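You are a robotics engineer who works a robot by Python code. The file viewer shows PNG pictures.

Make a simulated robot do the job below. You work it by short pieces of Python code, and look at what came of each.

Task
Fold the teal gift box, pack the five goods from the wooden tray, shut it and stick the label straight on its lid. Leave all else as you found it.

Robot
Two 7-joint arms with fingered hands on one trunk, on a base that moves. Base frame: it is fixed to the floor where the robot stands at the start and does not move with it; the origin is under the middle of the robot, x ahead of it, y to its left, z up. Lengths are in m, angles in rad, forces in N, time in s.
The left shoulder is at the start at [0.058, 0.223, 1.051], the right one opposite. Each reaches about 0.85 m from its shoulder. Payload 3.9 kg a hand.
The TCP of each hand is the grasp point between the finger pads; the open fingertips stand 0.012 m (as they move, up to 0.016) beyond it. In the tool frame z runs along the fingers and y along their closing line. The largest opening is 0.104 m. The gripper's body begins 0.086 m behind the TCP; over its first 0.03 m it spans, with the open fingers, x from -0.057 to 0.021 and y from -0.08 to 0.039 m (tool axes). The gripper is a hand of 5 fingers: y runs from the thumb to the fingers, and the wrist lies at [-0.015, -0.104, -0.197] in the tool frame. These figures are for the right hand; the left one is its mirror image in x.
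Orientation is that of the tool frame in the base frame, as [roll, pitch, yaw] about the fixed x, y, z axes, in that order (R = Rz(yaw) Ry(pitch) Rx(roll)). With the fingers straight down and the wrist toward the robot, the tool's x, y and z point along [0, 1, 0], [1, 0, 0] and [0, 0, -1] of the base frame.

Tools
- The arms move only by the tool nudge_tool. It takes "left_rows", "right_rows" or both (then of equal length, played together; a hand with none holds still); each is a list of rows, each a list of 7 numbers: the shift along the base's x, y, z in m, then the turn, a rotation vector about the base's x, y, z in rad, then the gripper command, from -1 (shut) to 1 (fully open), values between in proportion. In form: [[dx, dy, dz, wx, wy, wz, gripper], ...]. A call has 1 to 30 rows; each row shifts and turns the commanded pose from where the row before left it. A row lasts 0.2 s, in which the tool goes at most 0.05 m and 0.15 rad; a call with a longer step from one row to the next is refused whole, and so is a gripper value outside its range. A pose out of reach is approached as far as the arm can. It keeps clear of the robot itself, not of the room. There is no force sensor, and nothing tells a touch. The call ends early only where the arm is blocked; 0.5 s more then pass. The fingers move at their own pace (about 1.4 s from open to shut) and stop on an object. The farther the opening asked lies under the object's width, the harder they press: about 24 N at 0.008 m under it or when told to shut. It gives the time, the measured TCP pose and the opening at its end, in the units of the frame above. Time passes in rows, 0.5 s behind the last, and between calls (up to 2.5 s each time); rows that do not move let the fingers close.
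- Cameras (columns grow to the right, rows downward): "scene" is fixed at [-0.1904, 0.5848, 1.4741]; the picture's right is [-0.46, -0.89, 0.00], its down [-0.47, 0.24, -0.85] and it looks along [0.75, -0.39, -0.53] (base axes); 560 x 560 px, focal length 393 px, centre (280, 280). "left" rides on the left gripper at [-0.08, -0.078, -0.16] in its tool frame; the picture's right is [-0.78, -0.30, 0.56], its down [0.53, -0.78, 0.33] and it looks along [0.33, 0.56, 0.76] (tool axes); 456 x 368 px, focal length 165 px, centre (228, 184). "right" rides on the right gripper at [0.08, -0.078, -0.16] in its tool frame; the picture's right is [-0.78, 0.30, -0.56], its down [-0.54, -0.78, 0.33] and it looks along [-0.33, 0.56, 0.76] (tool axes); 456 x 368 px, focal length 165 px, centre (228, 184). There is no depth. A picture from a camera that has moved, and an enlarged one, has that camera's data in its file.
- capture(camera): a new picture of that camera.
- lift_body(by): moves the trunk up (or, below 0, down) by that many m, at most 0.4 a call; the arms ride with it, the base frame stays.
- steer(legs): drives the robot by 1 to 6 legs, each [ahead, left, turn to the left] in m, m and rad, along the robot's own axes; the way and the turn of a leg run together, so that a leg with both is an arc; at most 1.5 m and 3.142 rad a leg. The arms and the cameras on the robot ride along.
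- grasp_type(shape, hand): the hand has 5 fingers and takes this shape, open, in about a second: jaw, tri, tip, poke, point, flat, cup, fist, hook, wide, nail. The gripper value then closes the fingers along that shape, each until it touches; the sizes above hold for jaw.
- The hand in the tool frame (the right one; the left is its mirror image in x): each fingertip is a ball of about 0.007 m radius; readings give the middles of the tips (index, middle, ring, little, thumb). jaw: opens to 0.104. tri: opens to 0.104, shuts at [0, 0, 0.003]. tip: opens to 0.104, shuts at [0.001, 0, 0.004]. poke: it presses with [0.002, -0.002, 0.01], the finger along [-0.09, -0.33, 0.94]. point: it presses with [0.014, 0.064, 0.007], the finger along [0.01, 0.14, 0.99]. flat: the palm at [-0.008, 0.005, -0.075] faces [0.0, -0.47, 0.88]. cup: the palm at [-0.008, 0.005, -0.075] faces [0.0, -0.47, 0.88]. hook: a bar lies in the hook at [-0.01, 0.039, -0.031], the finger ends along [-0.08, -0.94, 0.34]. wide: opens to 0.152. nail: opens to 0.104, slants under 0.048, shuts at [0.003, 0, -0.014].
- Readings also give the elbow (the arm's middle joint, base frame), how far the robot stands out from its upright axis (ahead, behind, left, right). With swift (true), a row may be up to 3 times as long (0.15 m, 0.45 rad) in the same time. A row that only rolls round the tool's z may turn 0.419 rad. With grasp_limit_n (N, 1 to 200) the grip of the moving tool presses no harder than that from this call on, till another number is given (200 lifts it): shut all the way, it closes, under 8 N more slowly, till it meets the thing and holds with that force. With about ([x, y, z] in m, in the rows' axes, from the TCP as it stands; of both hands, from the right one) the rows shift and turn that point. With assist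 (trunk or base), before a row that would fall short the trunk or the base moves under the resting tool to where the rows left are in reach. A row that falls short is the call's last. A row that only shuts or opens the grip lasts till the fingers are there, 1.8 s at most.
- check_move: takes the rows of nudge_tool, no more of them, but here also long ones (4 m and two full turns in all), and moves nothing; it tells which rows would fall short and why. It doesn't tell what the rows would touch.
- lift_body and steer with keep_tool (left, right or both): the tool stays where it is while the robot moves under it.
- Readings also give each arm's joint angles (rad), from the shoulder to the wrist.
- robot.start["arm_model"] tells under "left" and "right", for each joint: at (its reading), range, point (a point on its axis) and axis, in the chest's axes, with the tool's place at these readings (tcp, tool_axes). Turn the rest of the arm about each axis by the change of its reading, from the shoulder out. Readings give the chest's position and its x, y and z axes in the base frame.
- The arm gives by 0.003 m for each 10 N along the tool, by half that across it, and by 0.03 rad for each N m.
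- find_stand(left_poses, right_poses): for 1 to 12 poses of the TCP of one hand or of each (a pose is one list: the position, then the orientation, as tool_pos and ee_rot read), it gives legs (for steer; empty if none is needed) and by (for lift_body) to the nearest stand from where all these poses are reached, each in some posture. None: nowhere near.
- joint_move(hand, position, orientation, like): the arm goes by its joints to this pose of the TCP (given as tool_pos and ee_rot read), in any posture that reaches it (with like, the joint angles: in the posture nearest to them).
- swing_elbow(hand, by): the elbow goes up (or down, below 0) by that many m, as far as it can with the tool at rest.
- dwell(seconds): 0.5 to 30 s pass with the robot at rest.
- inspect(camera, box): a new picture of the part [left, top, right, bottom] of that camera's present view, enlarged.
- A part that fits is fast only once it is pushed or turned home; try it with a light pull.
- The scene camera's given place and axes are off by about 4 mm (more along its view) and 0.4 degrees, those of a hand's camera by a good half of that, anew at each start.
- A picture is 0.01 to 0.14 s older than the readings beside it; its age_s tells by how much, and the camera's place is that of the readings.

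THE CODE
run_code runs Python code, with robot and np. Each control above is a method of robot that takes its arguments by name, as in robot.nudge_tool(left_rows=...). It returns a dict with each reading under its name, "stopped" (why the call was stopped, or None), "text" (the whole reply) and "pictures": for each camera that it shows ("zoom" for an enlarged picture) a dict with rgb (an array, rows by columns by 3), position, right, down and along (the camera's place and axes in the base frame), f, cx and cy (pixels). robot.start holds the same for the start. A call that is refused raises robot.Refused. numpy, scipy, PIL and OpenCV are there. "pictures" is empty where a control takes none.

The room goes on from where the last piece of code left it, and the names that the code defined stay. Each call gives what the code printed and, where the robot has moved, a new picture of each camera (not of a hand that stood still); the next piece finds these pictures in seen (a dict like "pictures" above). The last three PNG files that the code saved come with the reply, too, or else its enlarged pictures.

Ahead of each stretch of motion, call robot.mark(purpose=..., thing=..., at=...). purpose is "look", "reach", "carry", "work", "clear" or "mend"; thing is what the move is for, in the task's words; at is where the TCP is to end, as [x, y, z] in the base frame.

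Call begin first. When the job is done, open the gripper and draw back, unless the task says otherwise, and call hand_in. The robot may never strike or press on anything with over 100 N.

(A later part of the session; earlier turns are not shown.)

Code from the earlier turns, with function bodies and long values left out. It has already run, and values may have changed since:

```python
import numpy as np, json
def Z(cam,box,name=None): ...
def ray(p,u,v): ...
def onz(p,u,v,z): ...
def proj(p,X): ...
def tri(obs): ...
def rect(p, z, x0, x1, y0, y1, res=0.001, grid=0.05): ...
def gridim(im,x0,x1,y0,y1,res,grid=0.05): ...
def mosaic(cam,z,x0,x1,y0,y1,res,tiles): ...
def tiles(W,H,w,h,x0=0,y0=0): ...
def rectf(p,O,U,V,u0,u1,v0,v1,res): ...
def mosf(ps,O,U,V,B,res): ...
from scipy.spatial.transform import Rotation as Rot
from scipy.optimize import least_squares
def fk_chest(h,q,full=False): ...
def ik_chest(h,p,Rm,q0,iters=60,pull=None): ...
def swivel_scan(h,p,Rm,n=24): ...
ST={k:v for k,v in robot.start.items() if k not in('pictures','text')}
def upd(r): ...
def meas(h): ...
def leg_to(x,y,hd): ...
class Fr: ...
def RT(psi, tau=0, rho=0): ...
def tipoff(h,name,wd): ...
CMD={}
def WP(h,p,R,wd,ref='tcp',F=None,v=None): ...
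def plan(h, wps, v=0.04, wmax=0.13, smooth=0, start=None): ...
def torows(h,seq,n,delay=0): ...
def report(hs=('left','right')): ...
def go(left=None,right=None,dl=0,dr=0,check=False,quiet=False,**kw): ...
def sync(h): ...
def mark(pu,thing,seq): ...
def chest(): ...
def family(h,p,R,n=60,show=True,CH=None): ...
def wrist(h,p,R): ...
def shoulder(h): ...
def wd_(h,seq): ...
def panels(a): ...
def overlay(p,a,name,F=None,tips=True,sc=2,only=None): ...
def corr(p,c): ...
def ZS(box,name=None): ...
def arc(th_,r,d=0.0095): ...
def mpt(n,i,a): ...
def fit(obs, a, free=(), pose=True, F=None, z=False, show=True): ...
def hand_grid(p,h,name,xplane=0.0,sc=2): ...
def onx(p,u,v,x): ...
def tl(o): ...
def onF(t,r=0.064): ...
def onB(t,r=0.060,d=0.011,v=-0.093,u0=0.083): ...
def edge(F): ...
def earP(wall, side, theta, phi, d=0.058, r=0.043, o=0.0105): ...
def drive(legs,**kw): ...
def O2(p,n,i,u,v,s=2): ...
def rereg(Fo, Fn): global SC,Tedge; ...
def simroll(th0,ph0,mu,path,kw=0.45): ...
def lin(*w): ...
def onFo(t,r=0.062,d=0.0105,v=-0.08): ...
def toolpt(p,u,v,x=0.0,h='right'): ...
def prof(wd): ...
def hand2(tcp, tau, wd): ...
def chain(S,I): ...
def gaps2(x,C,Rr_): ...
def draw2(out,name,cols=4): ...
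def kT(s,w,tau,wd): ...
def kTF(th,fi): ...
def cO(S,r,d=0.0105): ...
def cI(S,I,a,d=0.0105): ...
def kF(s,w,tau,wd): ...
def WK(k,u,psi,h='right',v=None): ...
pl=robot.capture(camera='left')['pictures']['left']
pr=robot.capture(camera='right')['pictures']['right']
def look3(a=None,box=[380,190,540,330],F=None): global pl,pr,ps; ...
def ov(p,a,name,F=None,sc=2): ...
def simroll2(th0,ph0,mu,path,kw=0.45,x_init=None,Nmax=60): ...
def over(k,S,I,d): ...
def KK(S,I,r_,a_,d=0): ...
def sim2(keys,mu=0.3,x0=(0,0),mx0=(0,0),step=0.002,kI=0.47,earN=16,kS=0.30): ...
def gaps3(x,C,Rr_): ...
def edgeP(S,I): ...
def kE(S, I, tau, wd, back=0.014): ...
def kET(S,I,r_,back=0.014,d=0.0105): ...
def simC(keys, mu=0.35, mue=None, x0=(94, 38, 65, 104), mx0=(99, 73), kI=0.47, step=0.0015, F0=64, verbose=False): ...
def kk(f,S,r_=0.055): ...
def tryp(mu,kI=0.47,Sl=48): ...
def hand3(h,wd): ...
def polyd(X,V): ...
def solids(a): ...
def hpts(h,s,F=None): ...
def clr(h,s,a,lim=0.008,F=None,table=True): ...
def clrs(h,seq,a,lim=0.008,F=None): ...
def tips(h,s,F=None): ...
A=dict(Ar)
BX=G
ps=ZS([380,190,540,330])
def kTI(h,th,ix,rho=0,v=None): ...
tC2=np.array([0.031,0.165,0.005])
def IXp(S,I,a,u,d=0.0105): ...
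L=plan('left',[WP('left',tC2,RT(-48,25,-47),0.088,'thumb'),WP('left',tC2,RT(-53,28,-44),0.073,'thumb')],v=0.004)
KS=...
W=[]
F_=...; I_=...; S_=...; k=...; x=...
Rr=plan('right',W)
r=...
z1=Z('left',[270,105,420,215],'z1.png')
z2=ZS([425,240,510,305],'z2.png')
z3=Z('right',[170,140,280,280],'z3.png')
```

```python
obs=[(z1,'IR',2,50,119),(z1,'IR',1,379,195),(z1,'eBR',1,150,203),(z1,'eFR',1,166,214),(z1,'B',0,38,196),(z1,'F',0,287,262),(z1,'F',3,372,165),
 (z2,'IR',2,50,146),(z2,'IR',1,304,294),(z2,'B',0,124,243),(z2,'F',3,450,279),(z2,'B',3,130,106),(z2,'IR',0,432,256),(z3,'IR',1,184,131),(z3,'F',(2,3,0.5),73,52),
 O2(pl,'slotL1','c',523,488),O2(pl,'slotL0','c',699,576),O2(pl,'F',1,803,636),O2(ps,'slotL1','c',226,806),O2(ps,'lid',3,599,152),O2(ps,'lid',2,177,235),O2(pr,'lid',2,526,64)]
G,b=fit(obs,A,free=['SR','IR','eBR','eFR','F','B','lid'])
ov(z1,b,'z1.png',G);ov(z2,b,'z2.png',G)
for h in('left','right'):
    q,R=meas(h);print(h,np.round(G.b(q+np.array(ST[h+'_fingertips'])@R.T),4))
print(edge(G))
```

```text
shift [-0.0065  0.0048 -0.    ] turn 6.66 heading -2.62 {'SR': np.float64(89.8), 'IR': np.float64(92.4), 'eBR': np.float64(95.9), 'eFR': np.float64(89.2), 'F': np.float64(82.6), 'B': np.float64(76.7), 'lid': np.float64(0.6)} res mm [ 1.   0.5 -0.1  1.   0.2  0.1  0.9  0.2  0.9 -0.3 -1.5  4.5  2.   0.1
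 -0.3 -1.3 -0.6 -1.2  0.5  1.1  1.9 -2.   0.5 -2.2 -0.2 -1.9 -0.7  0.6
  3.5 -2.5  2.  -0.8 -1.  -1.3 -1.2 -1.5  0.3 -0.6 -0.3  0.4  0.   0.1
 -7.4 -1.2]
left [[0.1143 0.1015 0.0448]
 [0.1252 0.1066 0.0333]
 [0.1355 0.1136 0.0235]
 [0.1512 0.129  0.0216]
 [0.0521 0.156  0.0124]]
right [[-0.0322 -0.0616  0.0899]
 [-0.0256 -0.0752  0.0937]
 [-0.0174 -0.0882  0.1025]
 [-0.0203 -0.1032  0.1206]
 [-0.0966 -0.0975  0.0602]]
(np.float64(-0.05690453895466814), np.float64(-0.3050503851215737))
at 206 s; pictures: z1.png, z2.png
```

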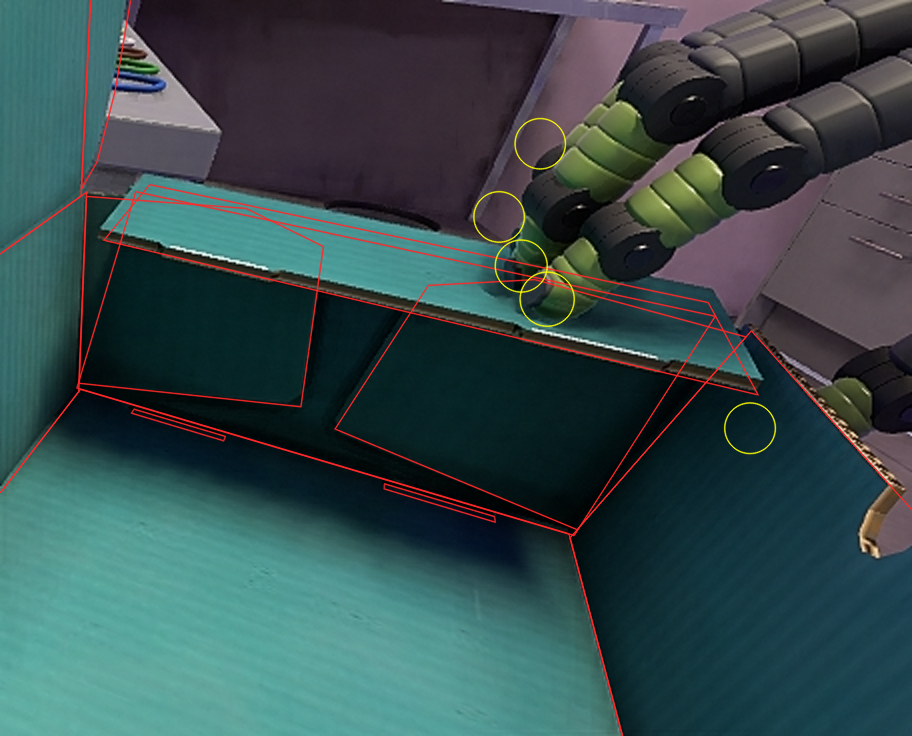

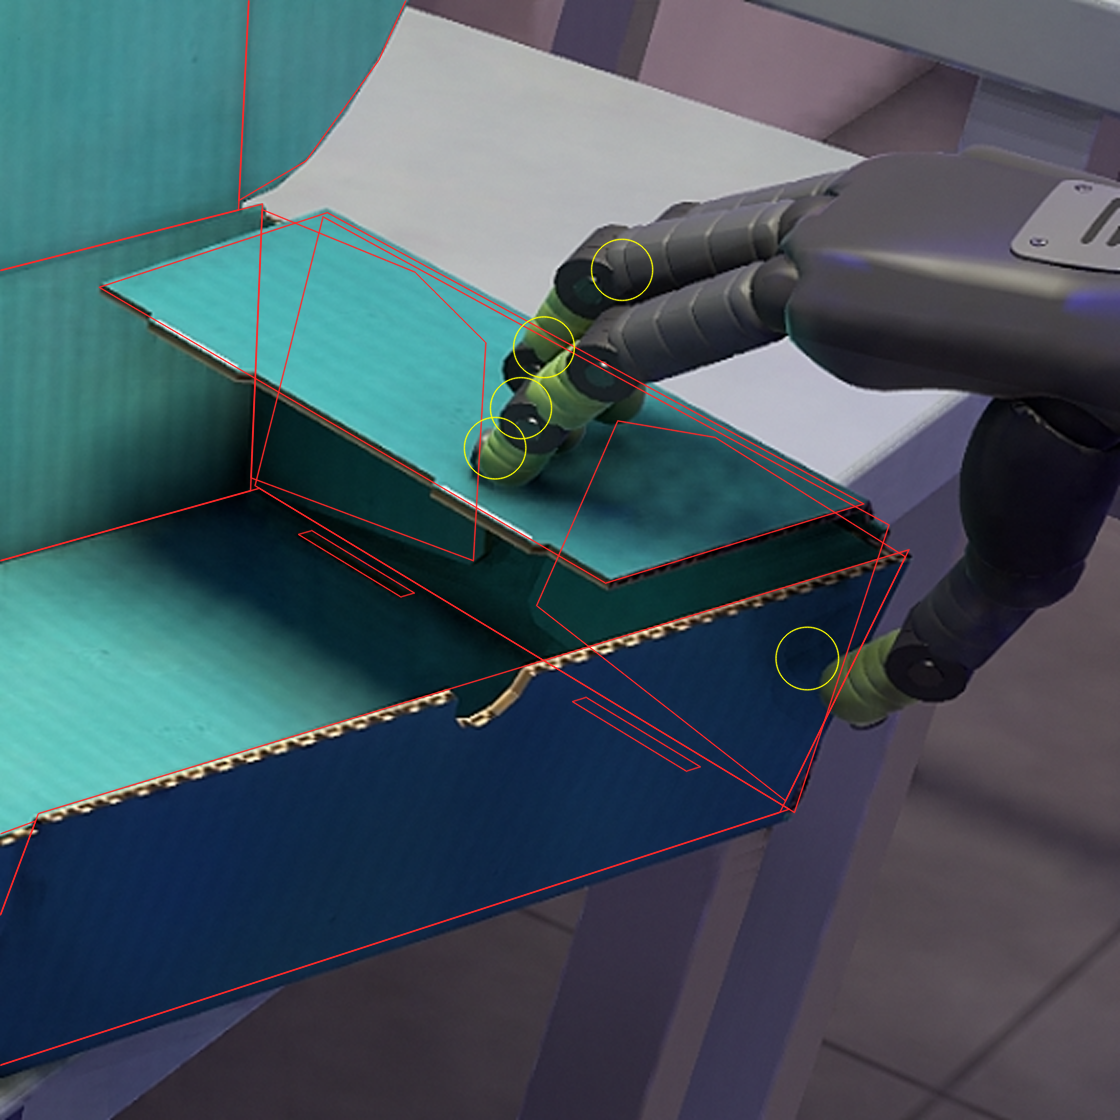

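```python
r=robot.capture(camera='scene');print(r['text']);print([k for k in r])
r2=robot.dwell(seconds=0.5);upd(r2);report();print(ST['right_fingertips'],CMD['right'][2]);print(r2['text'])
```

```text
taken
['stopped', 'text', 'taken', 'pictures']
left tcp [0.0652 0.1456 0.029 ] err mm [-1.1  1.2  7.6] rot deg [-0.   0.6  0.2] w 0.0731 elbow [-0.27   0.364  0.099] q [1.131, 0.464, -0.565, 0.85, 1.92, -1.206, -0.522]
    idx [0.0955 0.1191 0.0454] mid [0.1057 0.1255 0.0339] thumb [0.0298 0.1652 0.0126]
right tcp [-0.0691 -0.0882  0.0761] err mm [-2.4  0.6  1.2] rot deg [ 0.3 -0.  -0. ] w 0.0737 elbow [-0.351 -0.36   0.027] q [0.799, 0.487, -0.588, 2.224, 0.415, -1.388, 0.318]
    idx [-0.0338 -0.0598  0.0896] mid [-0.0255 -0.0752  0.0918] thumb [-0.0985 -0.1084  0.0577]
t 209.0 chest [-0.0491, -0.2382, 1.0599]
[[0.0061, 0.0467, 0.0041], [-0.0115, 0.0465, 0.0048], [-0.0271, 0.0397, 0.0002], [-0.0417, 0.0404, -0.0117], [-0.0009, -0.04, 0.0033]] 0.06380034125585224
time_s: 209.0
left_tool_pos: [0.6012, -0.206, 0.829]
left_ee_rot: [2.661, 0.776, 0.493]
left_width: 0.0731
left_shape: jaw
left_fingertips: [[-0.0059, 0.043, 0.003], [0.0107, 0.0441, 0.0034], [0.0264, 0.0443, 0.0015], [0.043, 0.046, -0.013], [-0.0001, -0.0435, 0.0033]]
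left_joint angles: [1.131, 0.464, -0.565, 0.85, 1.92, -1.206, -0.522]
left_elbow: [0.3057, 0.0631, 0.8987]
right_tool_pos: [0.4309, -0.4151, 0.8761]
right_ee_rot: [2.735, 0.171, 1.896]
right_width: 0.0737
right_shape: jaw
right_fingertips: [[0.0061, 0.0467, 0.0041], [-0.0115, 0.0465, 0.0048], [-0.0271, 0.0397, 0.0002], [-0.0417, 0.0404, -0.0117], [-0.0009, -0.04, 0.0033]]
right_joint angles: [0.799, 0.487, -0.588, 2.224, 0.415, -1.388, 0.318]
right_elbow: [0.1086, -0.6383, 0.8272]
trunk travel left (down, up): [-0.176, 0.215]
robot x, y, heading: [-0.0631, -0.2363, -0.181]
stands out: [0.732, 0.424, 0.435, 0.442]
chest position: [-0.0491, -0.2382, 1.0599]
chest axes: [[0.9704, -0.1783, -0.1631], [0.1807, 0.9835, -0.0001], [0.1604, -0.0293, 0.9866]]
at 209 s; pictures: scene
```

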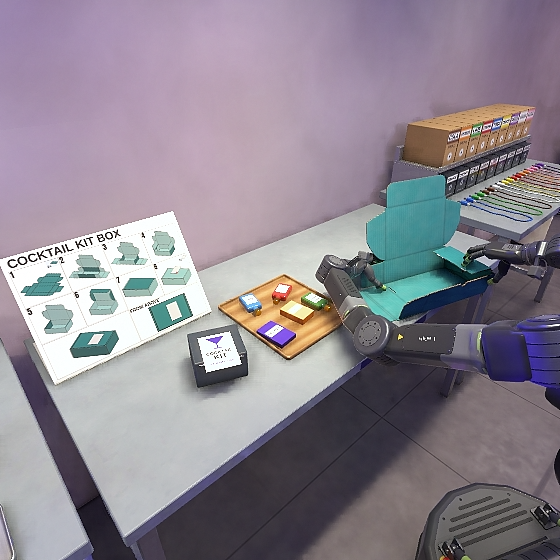

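```python
BX=G;A.update(b)
oi=np.array([0.0061,0.045,0.004]);ot=np.array([-0.0005,-0.04,0.003]);wd0=CMD['right'][2]
def kTI2(th,ix_vw,rho,oi,ot,wd,v=None):
    th=np.array(th,float)
    def f(x): return (RT(x[0],x[1],rho)@(oi-ot)-(np.r_[x[2],ix_vw]-th))*1e3
    s=least_squares(f,[25,15,-0.03],x_scale=[1,1,.001]);print(np.round(s.x,3))
    return WP('right',np.r_[s.x[2],ix_vw],RT(s.x[0],s.x[1],rho),wd,oi,v=v)
W=[kTI2(onFo(84,0.056,v=-0.104),cI(89,106,0.062,0.009),-15,oi,ot,wd0),kTI2(onFo(85,0.054,v=-0.106),cI(87,121,0.06,0.008),-24,oi,ot,wd0)]
Rr=plan('right',W,v=0.006,wmax=0.07)
clrs('right',[(s[0],s[1],0.074) for s in Rr[-1:]],dict(A,SR=87,IR=121,F=85),0.005)
pL,RL,wL=CMD['left'];tL=pL+RL@tipoff('left','thumb',wL)+[0,0,-0.002]
L=plan('left',[(tL-RL@tipoff('left','thumb',0.066),RL,0.066,0.002)])
r=go(L,Rr,check=True)
if 'every row' in r['text']:
    mark('work','right side wall of the teal gift box',Rr)
    r=go(L,Rr);A.update(SR=87,IR=118,F=84,B=81,eFR=90,eBR=90);look3(box=[360,180,520,330])
    print(ST['right_fingertips'])
```

```text
[20.957 15.45  -0.027]
[17.243  7.566 -0.021]
0 [-0.062 -0.091  0.063] 0.36 {'thumb-F': 5, 'middle-IR': -3, 'index-IR': -2, 'ring-IR': 0}
6 rows: every row is in reach
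left fingertips at the last pose, as now bent (base frame): [[0.623, -0.238, 0.836], [0.635, -0.233, 0.824], [0.646, -0.225, 0.815], [0.662, -0.211, 0.814], [0.567, -0.18, 0.803]]
right fingertips at the last pose, as now bent (base frame): [[0.482, -0.404, 0.863], [0.484, -0.42, 0.869], [0.485, -0.433, 0.879], [0.486, -0.442, 0.896], [0.404, -0.434, 0.856]]
left tcp [0.0849 0.1319 0.0263] err mm [-1.1 -0.4  8. ] rot deg [-0.6  0.1  0.3] w 0.0697 elbow [-0.219  0.389  0.093] q [1.115, 0.466, -0.557, 0.86, 1.923, -1.197, -0.536]
    idx [0.1096 0.103  0.0419] mid [0.1191 0.1094 0.0307] thumb [0.0537 0.1524 0.0125]
right tcp [-0.0647 -0.0856  0.0713] err mm [-2.9  5.2  8.1] rot deg [ 0.7 -1.3  0.7] w 0.0614 elbow [-0.321 -0.288  0.059] q [1.023, 0.347, -0.801, 2.086, 0.264, -1.768, 0.307]
    idx [-0.0298 -0.0684  0.0718] mid [-0.0249 -0.0822  0.0774] thumb [-0.0994 -0.1011  0.0626]
t 212.4 chest [-0.05, -0.2375, 1.0593]
[[0.0053, 0.0384, 0.0033], [-0.0104, 0.0389, 0.0041], [-0.028, 0.0328, 0.0005], [-0.042, 0.0349, -0.0123], [-0.0006, -0.0388, 0.0037]]
at 212 s; pictures: scene, right, left, ll.png, rr.png, ss.png
```

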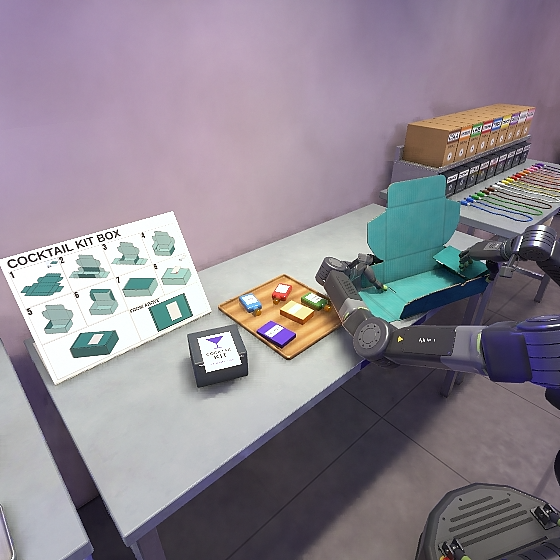

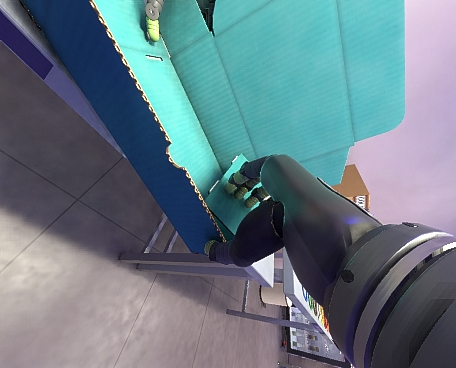

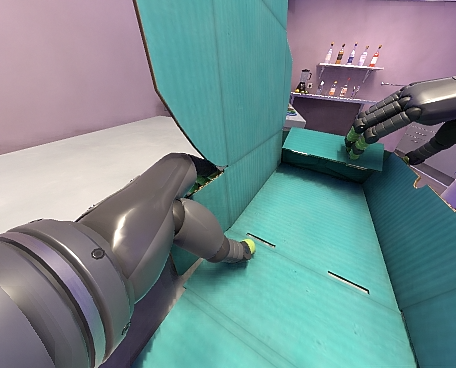

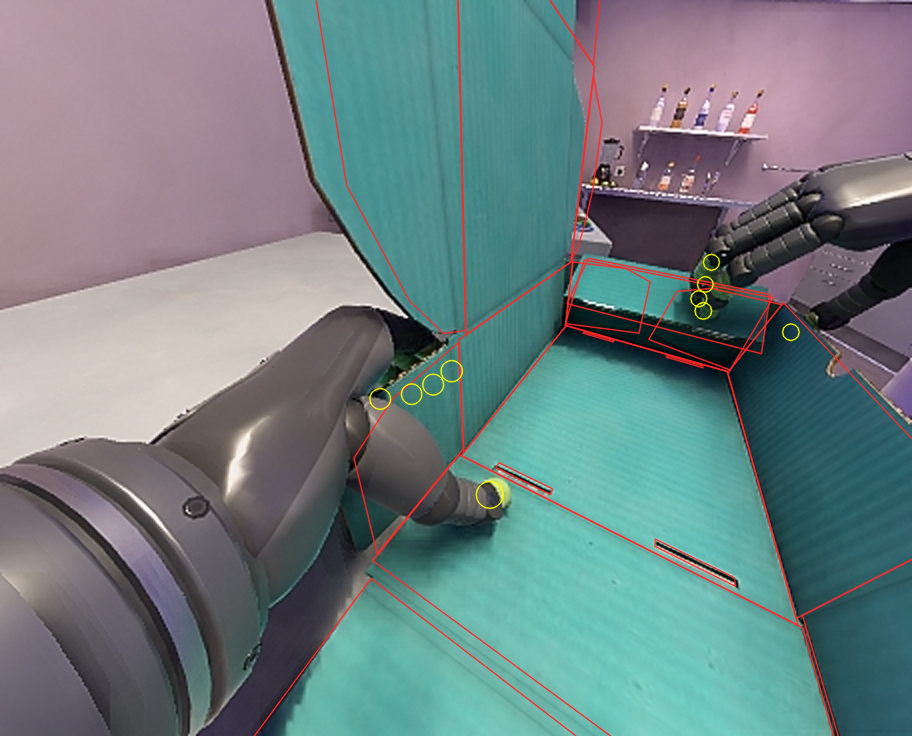

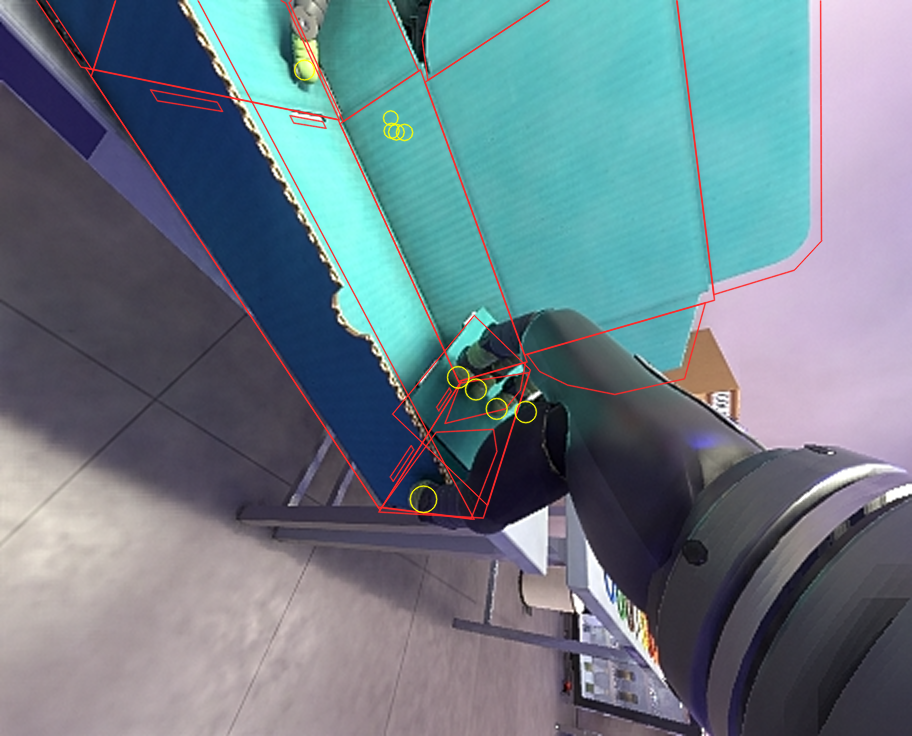

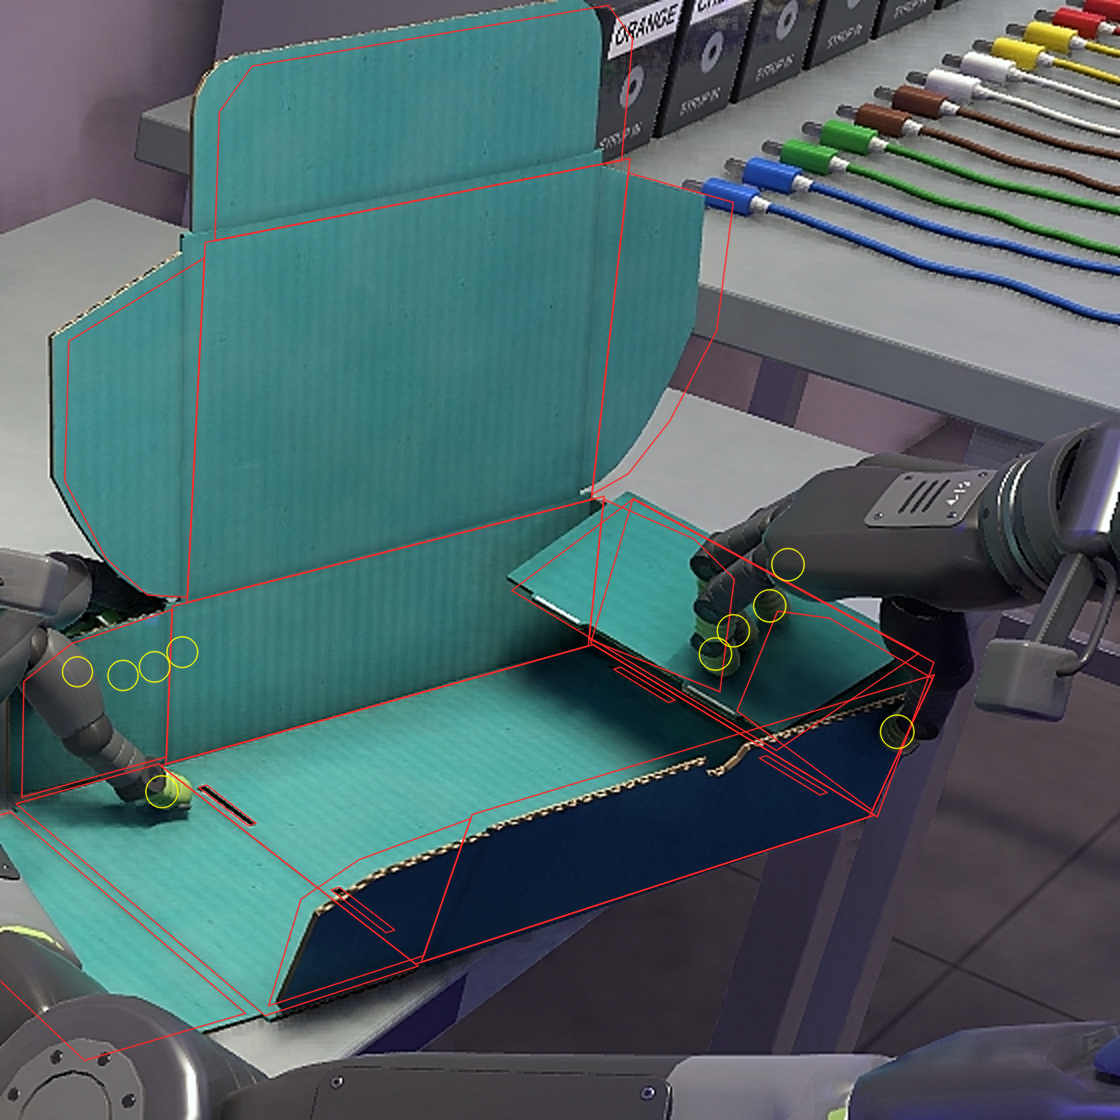

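```python
z1=Z('left',[270,105,420,215],'z1.png');z2=ZS([425,240,510,305],'z2.png');z3=Z('left',[150,120,270,290],'z3.png')
```

```text
at 212 s; pictures: z1.png, z2.png, z3.png
```

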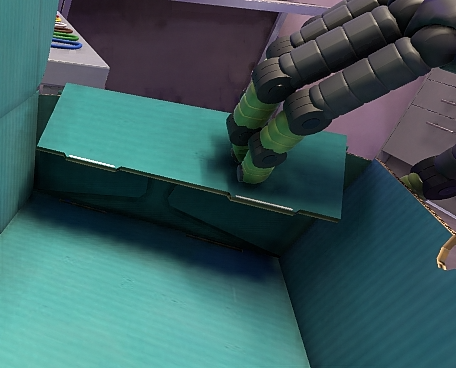

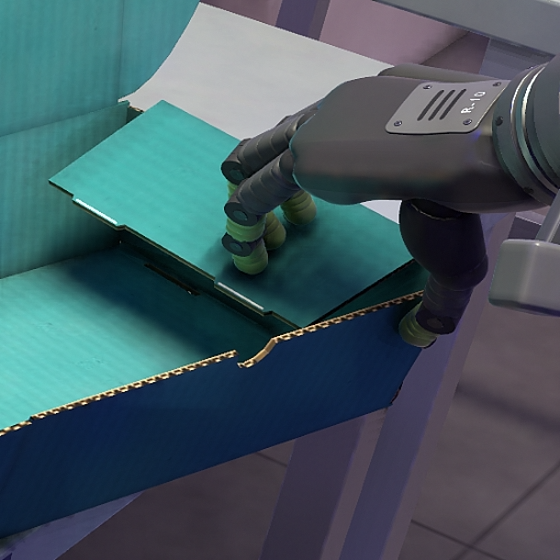

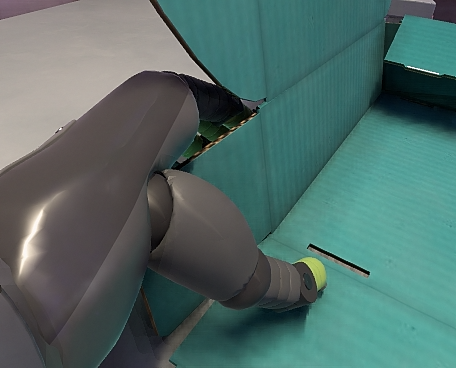

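```python
obs=[(z1,'IR',2,37,149),(z1,'IR',1,340,222),(z1,'eBR',1,146,201),(z1,'eFR',1,166,203),(z1,'B',0,34,191),(z1,'F',0,279,256),(z1,'F',3,372,161),
 (z2,'IR',2,49,182),(z2,'B',0,120,241),(z2,'B',3,128,103),(z2,'F',(2,3,0.5),255,346),(z3,'slotL1','c',338,260),(z3,'B',2,256,114),
 O2(pl,'slotL0','c',697,563),O2(pl,'F',1,803,622),O2(ps,'slotL1','c',227,806),O2(ps,'lid',3,602,152),O2(ps,'lid',2,183,236),O2(ps,'eFL',2,320,910)]
G,b=fit(obs,A,free=['SR','IR','eBR','eFR','F','B','lid'])
ov(z1,b,'z1.png',G);ov(z3,dict(b,eBL=0),'z3.png',G)
for h in('left','right'):
    q,R=meas(h);print(h,np.round(G.b(q+np.array(ST[h+'_fingertips'])@R.T),4))
```

```text
shift [0.0006 0.0004 0.    ] turn 1.05 heading -1.58 {'SR': np.float64(86.3), 'IR': np.float64(113.5), 'eBR': np.float64(96.5), 'eFR': np.float64(87.9), 'F': np.float64(79.2), 'B': np.float64(77.5), 'lid': np.float64(1.8)} res mm [ 1.3  0.1 -0.3  0.4 -1.2 -0.7 -0.2 -0.  -0.1  1.5  0.   3.5  1.8 -0.9
 -0.4 -0.4 -1.   1.3 -1.5 -1.2 -0.3 -1.3  2.  -0.1  2.7 -2.4 -0.2 -0.4
 -1.3 -1.8 -0.1  0.5 -0.8  0.7  0.4  1.6 -1.2  0.1]
left [[0.1109 0.1005 0.0419]
 [0.1205 0.1068 0.0307]
 [0.133  0.1134 0.0212]
 [0.149  0.127  0.0183]
 [0.0558 0.151  0.0125]]
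right [[-0.0317 -0.0683  0.0718]
 [-0.027  -0.0822  0.0774]
 [-0.0291 -0.0985  0.0869]
 [-0.0269 -0.1058  0.1044]
 [-0.1018 -0.0996  0.0626]]
at 212 s; pictures: z1.png, z3.png
```

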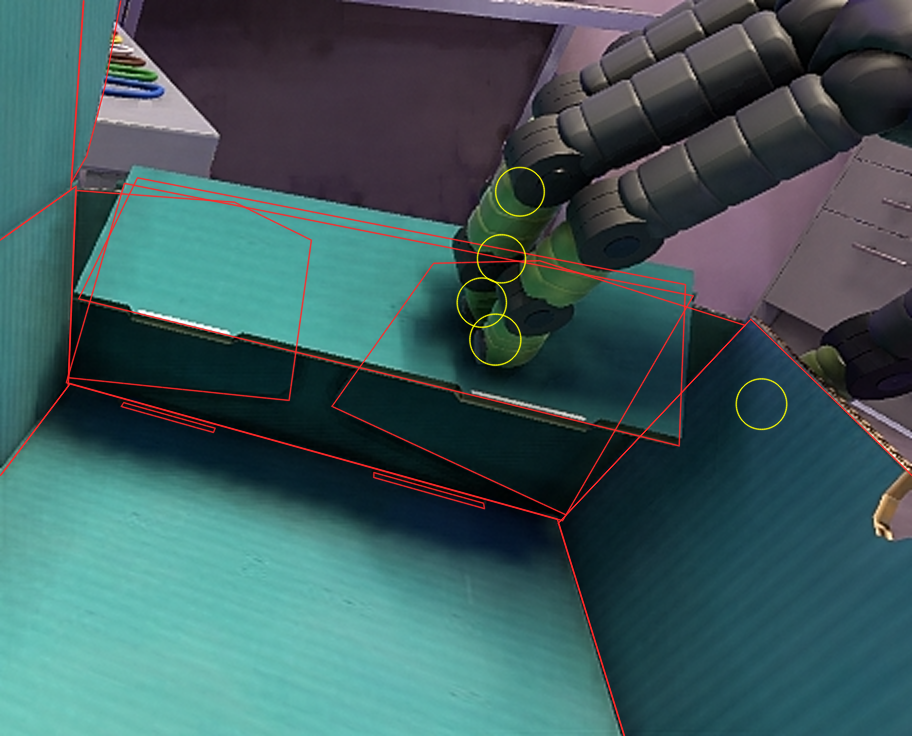

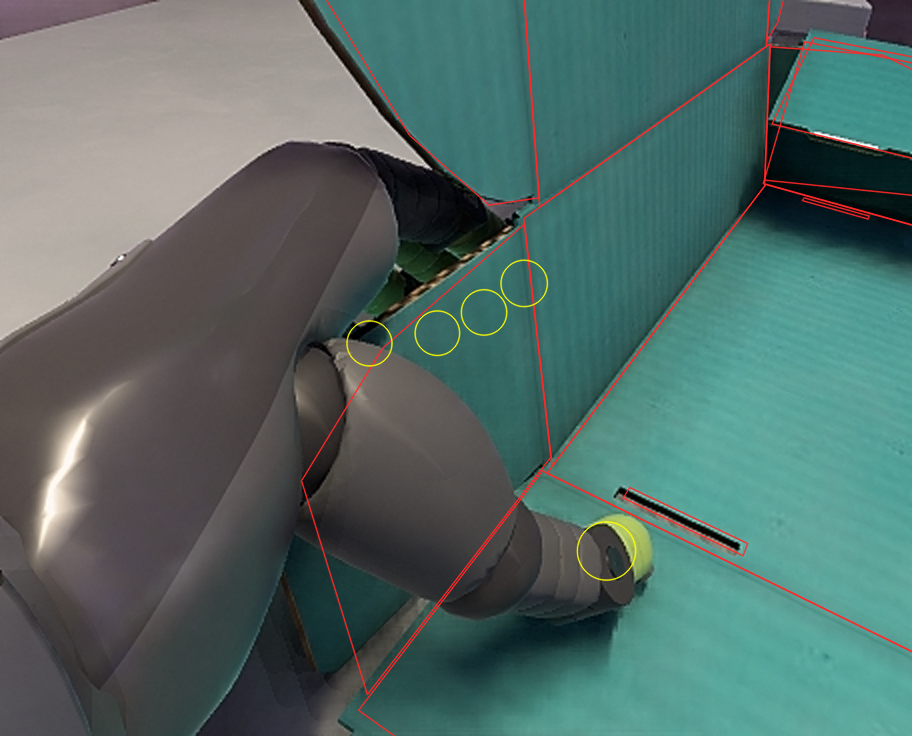

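```python
BX=G;A.update(b)
def tryq(mu,path,kI=0.47):
    p=[[*cI(86,112,0.055,0.0075),*cO(86,0.05)]]+[[*cI(S,I,a_,0.0105-d),*cO(S,r_)] for S,I,a_,r_,d in path]
    o=simC(p,mu=mu,kI=kI,step=0.002,x0=(86,110,77.5,92),mx0=(99,113));print(mu,kI,'  S I F phi a f thumb ear dx dw');print(np.round(o).astype(int))
pth=[(80,118,0.055,0.05,0.005),(74,124,0.055,0.048,0.006),(74,132,0.055,0.045,0.006),(80,144,0.054,0.042,0.005),(85,158,0.052,0.038,0.005),(89,174,0.05,0.035,0.005)]
for mu in(0.45,0.6): tryq(mu,pth)
```

```text
0.45 0.47   S I F phi a f thumb ear dx dw
[[ 85 116  78  88  50  11   0  11   4   3]
 [ 85 121  78  88  44  15   0  21   5   4]
 [ 85 131  78  88  44  15   0  18   5   4]
 [ 85 144  79  88  46  13   0  26   3   5]
 [ 85 160  79  88  47  17  14  38   0   5]
 [ 86 178  81  89  47  21  24  34  -1   3]]
0.6 0.47   S I F phi a f thumb ear dx dw
[[ 85 117  78  88  51  12   2  12   4   3]
 [ 84 121  78  88  46  16   0  23   6   4]
 [ 84 130  79  88  45  17   0  29   6   4]
 [ 85 144  79  88  46  13   0  22   2   6]
 [ 85 160  79  88  46  19  17  45   0   6]
 [ 86 178  80  89  46  26  29  65  -1   4]]
at 212 s; pictures: none, as the robot has not moved
```

```python
def kTM(th,m_vw,rho,wd,lag=0.0,v=None):
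    th=np.array(th,float);om=tipoff('right','middle',wd)+[0,lag,0];ot=tipoff('right','thumb',wd)
    def f(x): return (RT(x[0],x[1],rho)@(om-ot)-(np.r_[x[2],m_vw]-th))*1e3
    s=least_squares(f,[25,15,-0.03],x_scale=[1,1,.001]);print(np.round(s.x,3))
    return WP('right',np.r_[s.x[2],m_vw],RT(s.x[0],s.x[1],rho),wd,om,v=v)
W=[kTM([-0.100,-0.100,0.06],cI(87,110,0.05,0.0085),-23,0.062,v=0.005),
   kTM(onFo(89,0.054,v=-0.099),cI(87,110,0.051,0.0085),-23,0.052,v=0.003),
   kTM(onFo(89,0.05,v=-0.1),cI(84,122,0.054,0.008),-24,0.052,v=0.006),
   kTM(onFo(88,0.046,v=-0.101),cI(81,134,0.056,0.007),-25,0.052,v=0.006)]
Rr=plan('right',W,wmax=0.06)
for s in Rr: print(tips('right',s),round(s[2],4))
clrs('right',Rr[-1:],dict(A,SR=81,IR=134,F=86),0.006)
pL,RL,wL=CMD['left'];tL=pL+RL@tipoff('left','thumb',wL)
RL2=BX.R@RT(-58,32,-42);print(np.round(Rot.from_matrix(RL2@RL.T).as_rotvec(),3))
L=plan('left',[(tL-RL2@tipoff('left','thumb',0.05),RL2,0.05,0.003)],wmax=0.04)
for s in L:
    s2=(s[0]+[0,0,0.008],s[1],s[2]);print(tips('left',s2),clr('left',s2,dict(A,B=85),0.005),np.round(BX.b(wrist('left',*s2[:2])),3))
r=go(L,Rr,check=True)
```

```text
[20.384 12.008 -0.028]
[22.863 16.633 -0.034]
[22.503 10.527 -0.032]
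[20.13   4.225 -0.03 ]
{'thumb': array([-0.1  , -0.102,  0.058]), 'index': array([-0.031, -0.069,  0.066]), 'middle': array([-0.026, -0.083,  0.073]), 'ring': array([-0.021, -0.097,  0.083])} 0.063
{'thumb': array([-0.1 , -0.1 ,  0.06]), 'index': array([-0.034, -0.064,  0.071]), 'middle': array([-0.028, -0.079,  0.077]), 'ring': array([-0.023, -0.092,  0.087])} 0.0621
{'thumb': array([-0.097, -0.1  ,  0.058]), 'index': array([-0.037, -0.063,  0.071]), 'middle': array([-0.031, -0.077,  0.078]), 'ring': array([-0.026, -0.091,  0.088])} 0.0571
{'thumb': array([-0.094, -0.099,  0.057]), 'index': array([-0.041, -0.063,  0.07 ]), 'middle': array([-0.034, -0.077,  0.077]), 'ring': array([-0.029, -0.09 ,  0.087])} 0.052
{'thumb': array([-0.094, -0.1  ,  0.054]), 'index': array([-0.039, -0.065,  0.065]), 'middle': array([-0.033, -0.079,  0.071]), 'ring': array([-0.027, -0.092,  0.082])} 0.052
{'thumb': array([-0.094, -0.1  ,  0.052]), 'index': array([-0.038, -0.066,  0.059]), 'middle': array([-0.031, -0.081,  0.066]), 'ring': array([-0.026, -0.093,  0.077])} 0.052
{'thumb': array([-0.095, -0.101,  0.05 ]), 'index': array([-0.037, -0.069,  0.054]), 'middle': array([-0.031, -0.083,  0.061]), 'ring': array([-0.025, -0.096,  0.072])} 0.052
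{'thumb': array([-0.095, -0.101,  0.049]), 'index': array([-0.036, -0.072,  0.05 ]), 'middle': array([-0.03 , -0.086,  0.056]), 'ring': array([-0.024, -0.099,  0.067])} 0.052
0 [-0.065 -0.088  0.053] 0.367 {'thumb-F': -1, 'middle-IR': -3, 'index-IR': 0, 'ring-IR': -1}
[-0.028 -0.055  0.095]
{'thumb': array([0.058, 0.153, 0.011]), 'index': array([0.109, 0.105, 0.041]), 'middle': array([0.12 , 0.111, 0.029]), 'ring': array([0.132, 0.119, 0.02 ])} {'thumb-eBL': -7, 'thumb-SL': 1, 'thumb-table': 4} [0.076 0.341 0.104]
{'thumb': array([0.058, 0.153, 0.011]), 'index': array([0.107, 0.109, 0.041]), 'middle': array([0.118, 0.115, 0.029]), 'ring': array([0.13 , 0.123, 0.02 ])} {'thumb-eBL': -3, 'thumb-SL': 1, 'thumb-table': 4} [0.068 0.343 0.102]
{'thumb': array([0.058, 0.153, 0.011]), 'index': array([0.104, 0.113, 0.04 ]), 'middle': array([0.115, 0.119, 0.029]), 'ring': array([0.128, 0.127, 0.02 ])} {'thumb-eBL': 1, 'thumb-SL': 1, 'thumb-table': 4} [0.061 0.345 0.1  ]
{'thumb': array([0.058, 0.153, 0.011]), 'index': array([0.102, 0.116, 0.04 ]), 'middle': array([0.113, 0.122, 0.028]), 'ring': array([0.125, 0.131, 0.02 ])} {'thumb-eBL': 5, 'thumb-SL': 1, 'thumb-table': 4} [0.054 0.347 0.099]
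8 rows: every row is in reach
left fingertips at the last pose, as now bent (base frame): [[0.618, -0.226, 0.836], [0.629, -0.219, 0.825], [0.641, -0.211, 0.816], [0.655, -0.197, 0.815], [0.562, -0.18, 0.803]]
right fingertips at the last pose, as now bent (base frame): [[0.475, -0.402, 0.85], [0.481, -0.415, 0.856], [0.48, -0.431, 0.867], [0.483, -0.438, 0.884], [0.406, -0.433, 0.848]]
at 212 s; pictures: scene
```

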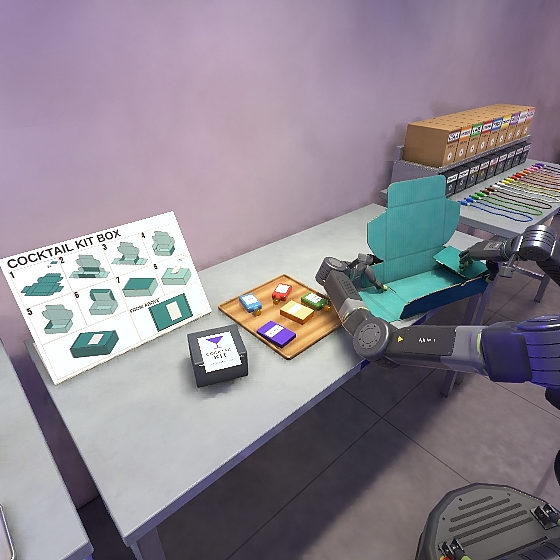

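```python
for ps_,ta,ro,wd in((-62,32,-40,0.046),(-66,32,-40,0.048),(-66,36,-38,0.05),(-62,34,-38,0.044),(-68,34,-36,0.052)):
    RL2=BX.R@RT(ps_,ta,ro);s2=(tL+[-0.002,0,0.0075]-RL2@tipoff('left','thumb',wd),RL2,wd)
    print(ps_,ta,ro,wd,tips('left',s2)['index'],clr('left',s2,dict(A,B=85),0.006),np.round(BX.b(wrist('left',*s2[:2])),3),round(np.linalg.norm(wrist('left',*s2[:2])-shoulder('left')),3))
```

```text
-62 32 -40 0.046 [0.094 0.115 0.038] {'index-B': -2, 'thumb-eBL': 5, 'index-eBL': 0, 'thumb-SL': 0, 'thumb-table': 3} [0.061 0.346 0.101] 0.572
-66 32 -40 0.048 [0.092 0.111 0.039] {'index-B': -4, 'thumb-eBL': 0, 'index-eBL': 0, 'thumb-SL': 0, 'thumb-table': 3} [0.075 0.345 0.101] 0.585
-66 36 -38 0.05 [0.094 0.113 0.043] {'index-B': -3, 'thumb-eBL': 5, 'index-eBL': -1, 'thumb-SL': 0, 'thumb-table': 3} [0.063 0.348 0.095] 0.575
-62 34 -38 0.044 [0.092 0.117 0.039] {'index-B': -4, 'index-eBL': -3, 'thumb-SL': 0, 'thumb-table': 3} [0.052 0.348 0.099] 0.564
-68 34 -36 0.052 [0.092 0.108 0.043] {'index-B': -5, 'thumb-eBL': 2, 'index-eBL': -1, 'index-fL': 3, 'thumb-SL': 0, 'thumb-table': 3} [0.072 0.343 0.104] 0.582
at 212 s; pictures: none, as the robot has not moved
```

```python
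RL2=BX.R@RT(-65,34,-38)
L=plan('left',[(tL+[-0.001,0,0]-RL2@tipoff('left','thumb',0.050),RL2,0.050,0.003)],wmax=0.04)
print(len(L))
r=go(L,Rr,dl=0,dr=1,check=True)
if 'every row' in r['text']:
    mark('work','right side wall of the teal gift box',Rr)
    r=go(L,Rr,dr=1);A.update(SR=82,IR=131,F=86,B=85,eFR=88,eBR=88);look3(box=[360,180,520,330])
    print(ST['right_fingertips'])
```

```text
4
9 rows: every row is in reach
left fingertips at the last pose, as now bent (base frame): [[0.61, -0.23, 0.839], [0.623, -0.225, 0.829], [0.636, -0.218, 0.821], [0.652, -0.205, 0.821], [0.561, -0.179, 0.803]]
right fingertips at the last pose, as now bent (base frame): [[0.475, -0.402, 0.85], [0.481, -0.415, 0.856], [0.48, -0.431, 0.867], [0.483, -0.438, 0.884], [0.406, -0.433, 0.848]]
left tcp [0.0797 0.1347 0.026 ] err mm [ 0.6 -0.6  7. ] rot deg [-0.2 -0.   0.2] w 0.0517 elbow [-0.231  0.406  0.079] q [1.031, 0.504, -0.506, 0.995, 1.934, -1.145, -0.618]
    idx [0.0952 0.1112 0.0412] mid [0.1068 0.1162 0.031 ] thumb [0.0563 0.1506 0.0109]
right tcp [-0.0671 -0.0876  0.054 ] err mm [-2.5  0.   0.9] rot deg [ 0.2 -0.2  0.1] w 0.052 elbow [-0.328 -0.282  0.059] q [1.023, 0.347, -0.819, 2.047, 0.297, -1.772, 0.26]
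    idx [-0.0372 -0.0718  0.0505] mid [-0.0291 -0.0843  0.0574] thumb [-0.0972 -0.102   0.0497]
t 214.8 chest [-0.0486, -0.2382, 1.0597]
[[0.0056, 0.0333, 0.0039], [-0.0105, 0.0366, 0.004], [-0.0272, 0.0351, 0.0001], [-0.0421, 0.034, -0.0113], [-0.0011, -0.0335, 0.0026]]
at 215 s; pictures: scene, right, left, ll.png, rr.png, ss.png
```

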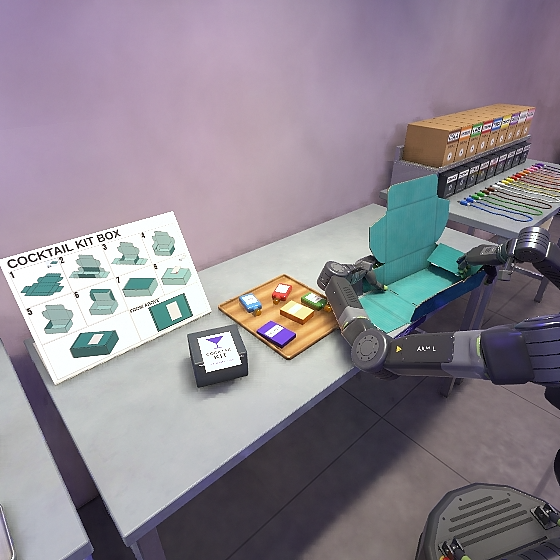

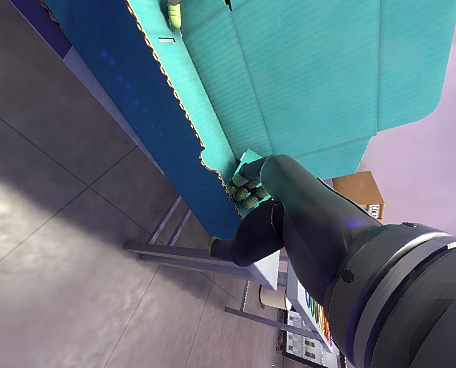

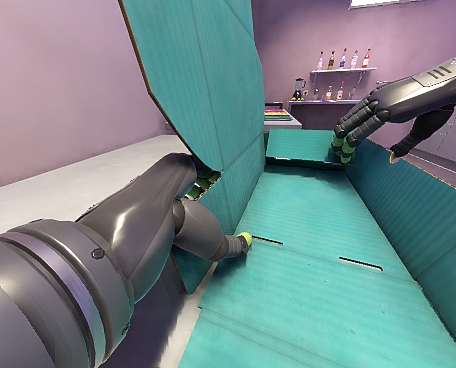

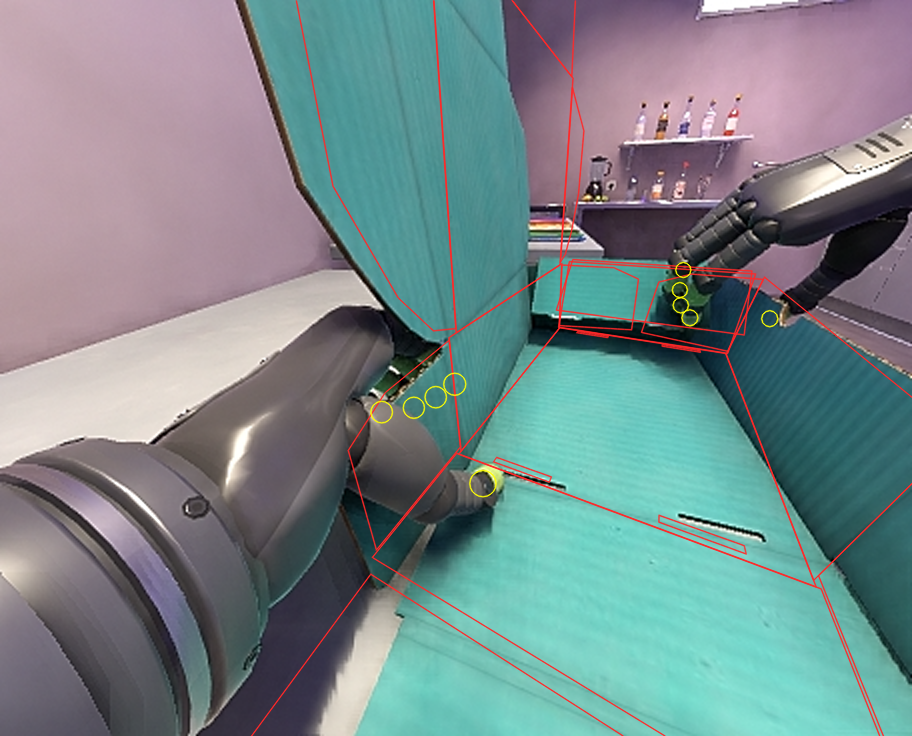

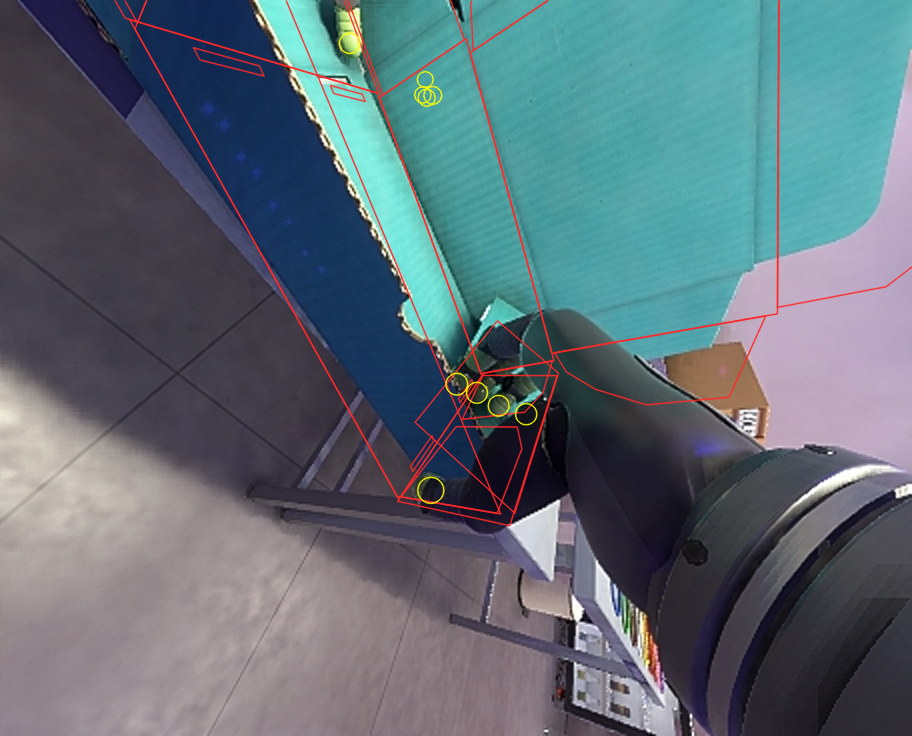

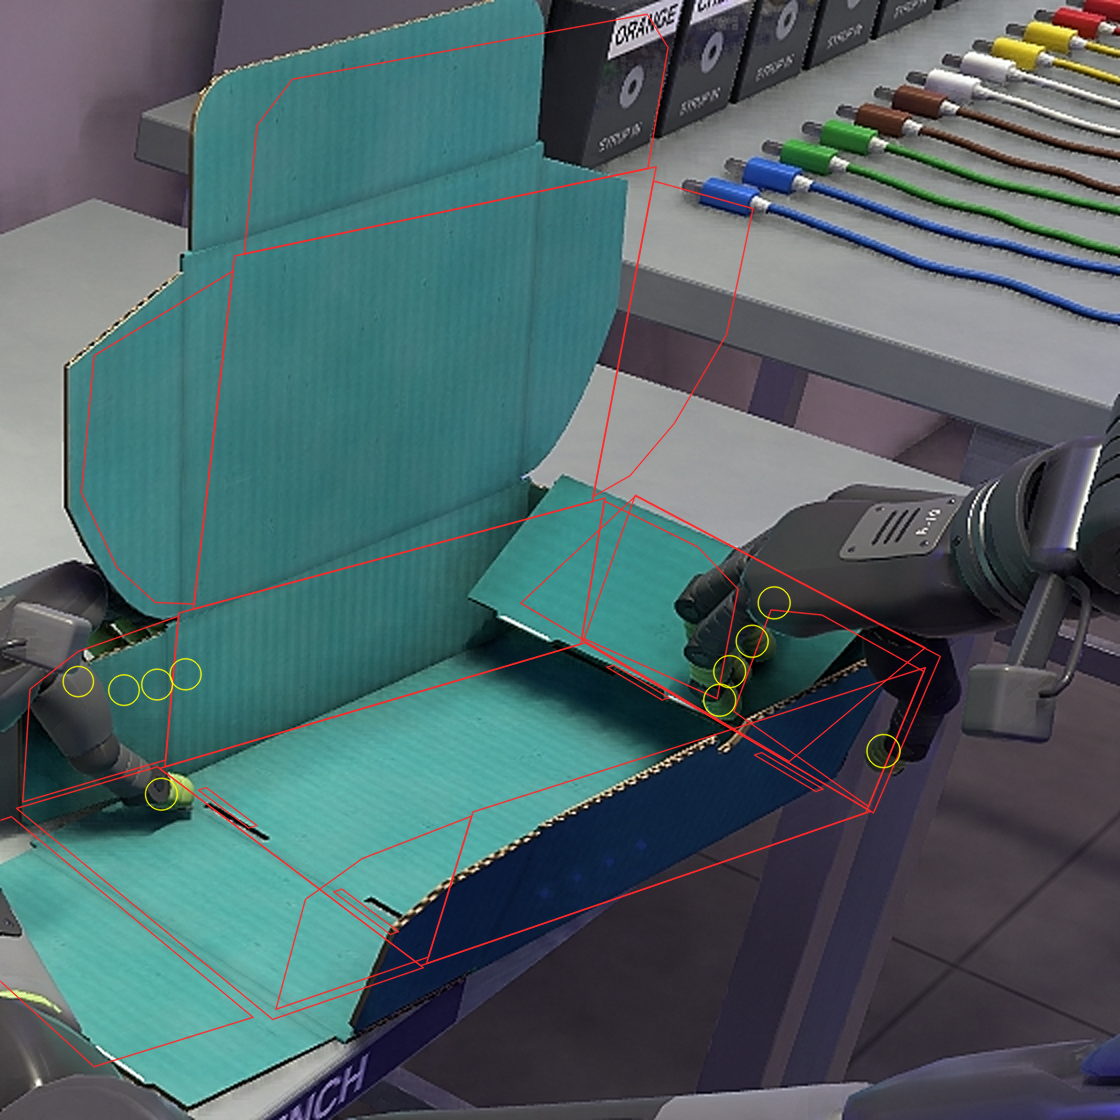

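```python
z1=Z('left',[250,105,400,215],'z1.png');z2=ZS([415,235,505,305],'z2.png');z3=Z('right',[170,130,290,270],'z3.png')
```

```text
at 215 s; pictures: z1.png, z2.png, z3.png
```

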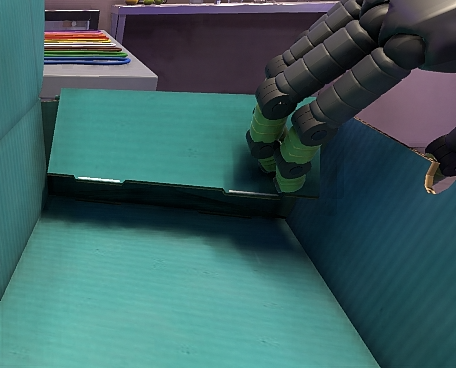

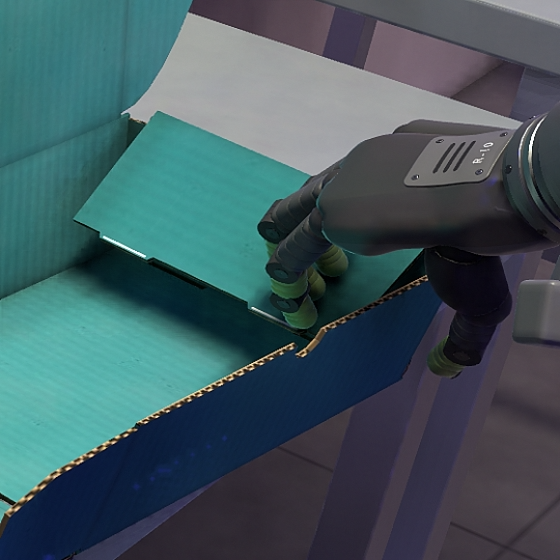

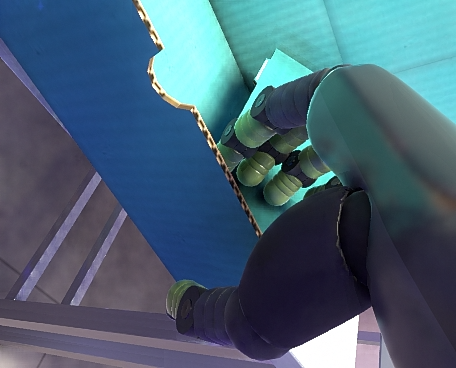

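```python
obs=[(z1,'IR',2,49,174),(z1,'IR',1,319,197),(z1,'B',0,44,208),(z1,'F',0,283,220),(z1,'B',3,42,99),(z1,'IR',3,62,92),(z1,'F',(2,3,0.5),428,171),
 (z2,'IR',2,74,220),(z2,'B',3,128,118),(z2,'F',(2,3,0.5),306,341),(z2,'IR',3,158,114),
 O2(pl,'slotL0','c',722,527),O2(pl,'slotL1','c',535,481),O2(ps,'slotL1','c',237,821),O2(ps,'lid',3,542,143),O2(ps,'lid',2,182,255),O2(ps,'eFL',2,390,935),O2(ps,'IL',1,190,1105),(z3,'IR',2,276,49)]
G,b=fit(obs,A,free=['SR','IR','F','B','lid'])
ov(z1,b,'z1.png',G);ov(z2,b,'z2.png',G)
for h in('left','right'):
    q,R=meas(h);print(h,np.round(G.b(q+np.array(ST[h+'_fingertips'])@R.T),4))
print(edge(G),np.round(G.b(shoulder('right')),3))
```

```text
shift [ 0.01   -0.0001 -0.    ] turn 9.55 heading 7.97 {'SR': np.float64(83.9), 'IR': np.float64(131.2), 'F': np.float64(82.3), 'B': np.float64(82.9), 'lid': np.float64(-2.3)} res mm [-0.3 -0.6 -1.3 -0.   2.9 -9.6  1.2  0.3  1.4 -0.3  0.3  0.1  6.  -1.4
 -2.1 -1.4 -1.1 -2.4 -2.4 -5.1 -1.9 -1.1  0.2 -0.1  0.9  0.4 -1.6  0.7
 -1.6  0.9  1.2  2.3 -0.1 -4.2  0.1  1.4  0.1  1.5]
left [[0.1025 0.0957 0.0412]
 [0.1148 0.0986 0.031 ]
 [0.1286 0.1039 0.0232]
 [0.1465 0.1149 0.0229]
 [0.0707 0.1409 0.0109]]
right [[-0.0584 -0.0628  0.0505]
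 [-0.0525 -0.0765  0.0574]
 [-0.0518 -0.0902  0.0679]
 [-0.0522 -0.0992  0.0844]
 [-0.1226 -0.0827  0.0497]]
(np.float64(-0.06506721548029332), np.float64(-0.11166273133585618)) [-0.581 -0.049  0.254]
at 215 s; pictures: z1.png, z2.png
```

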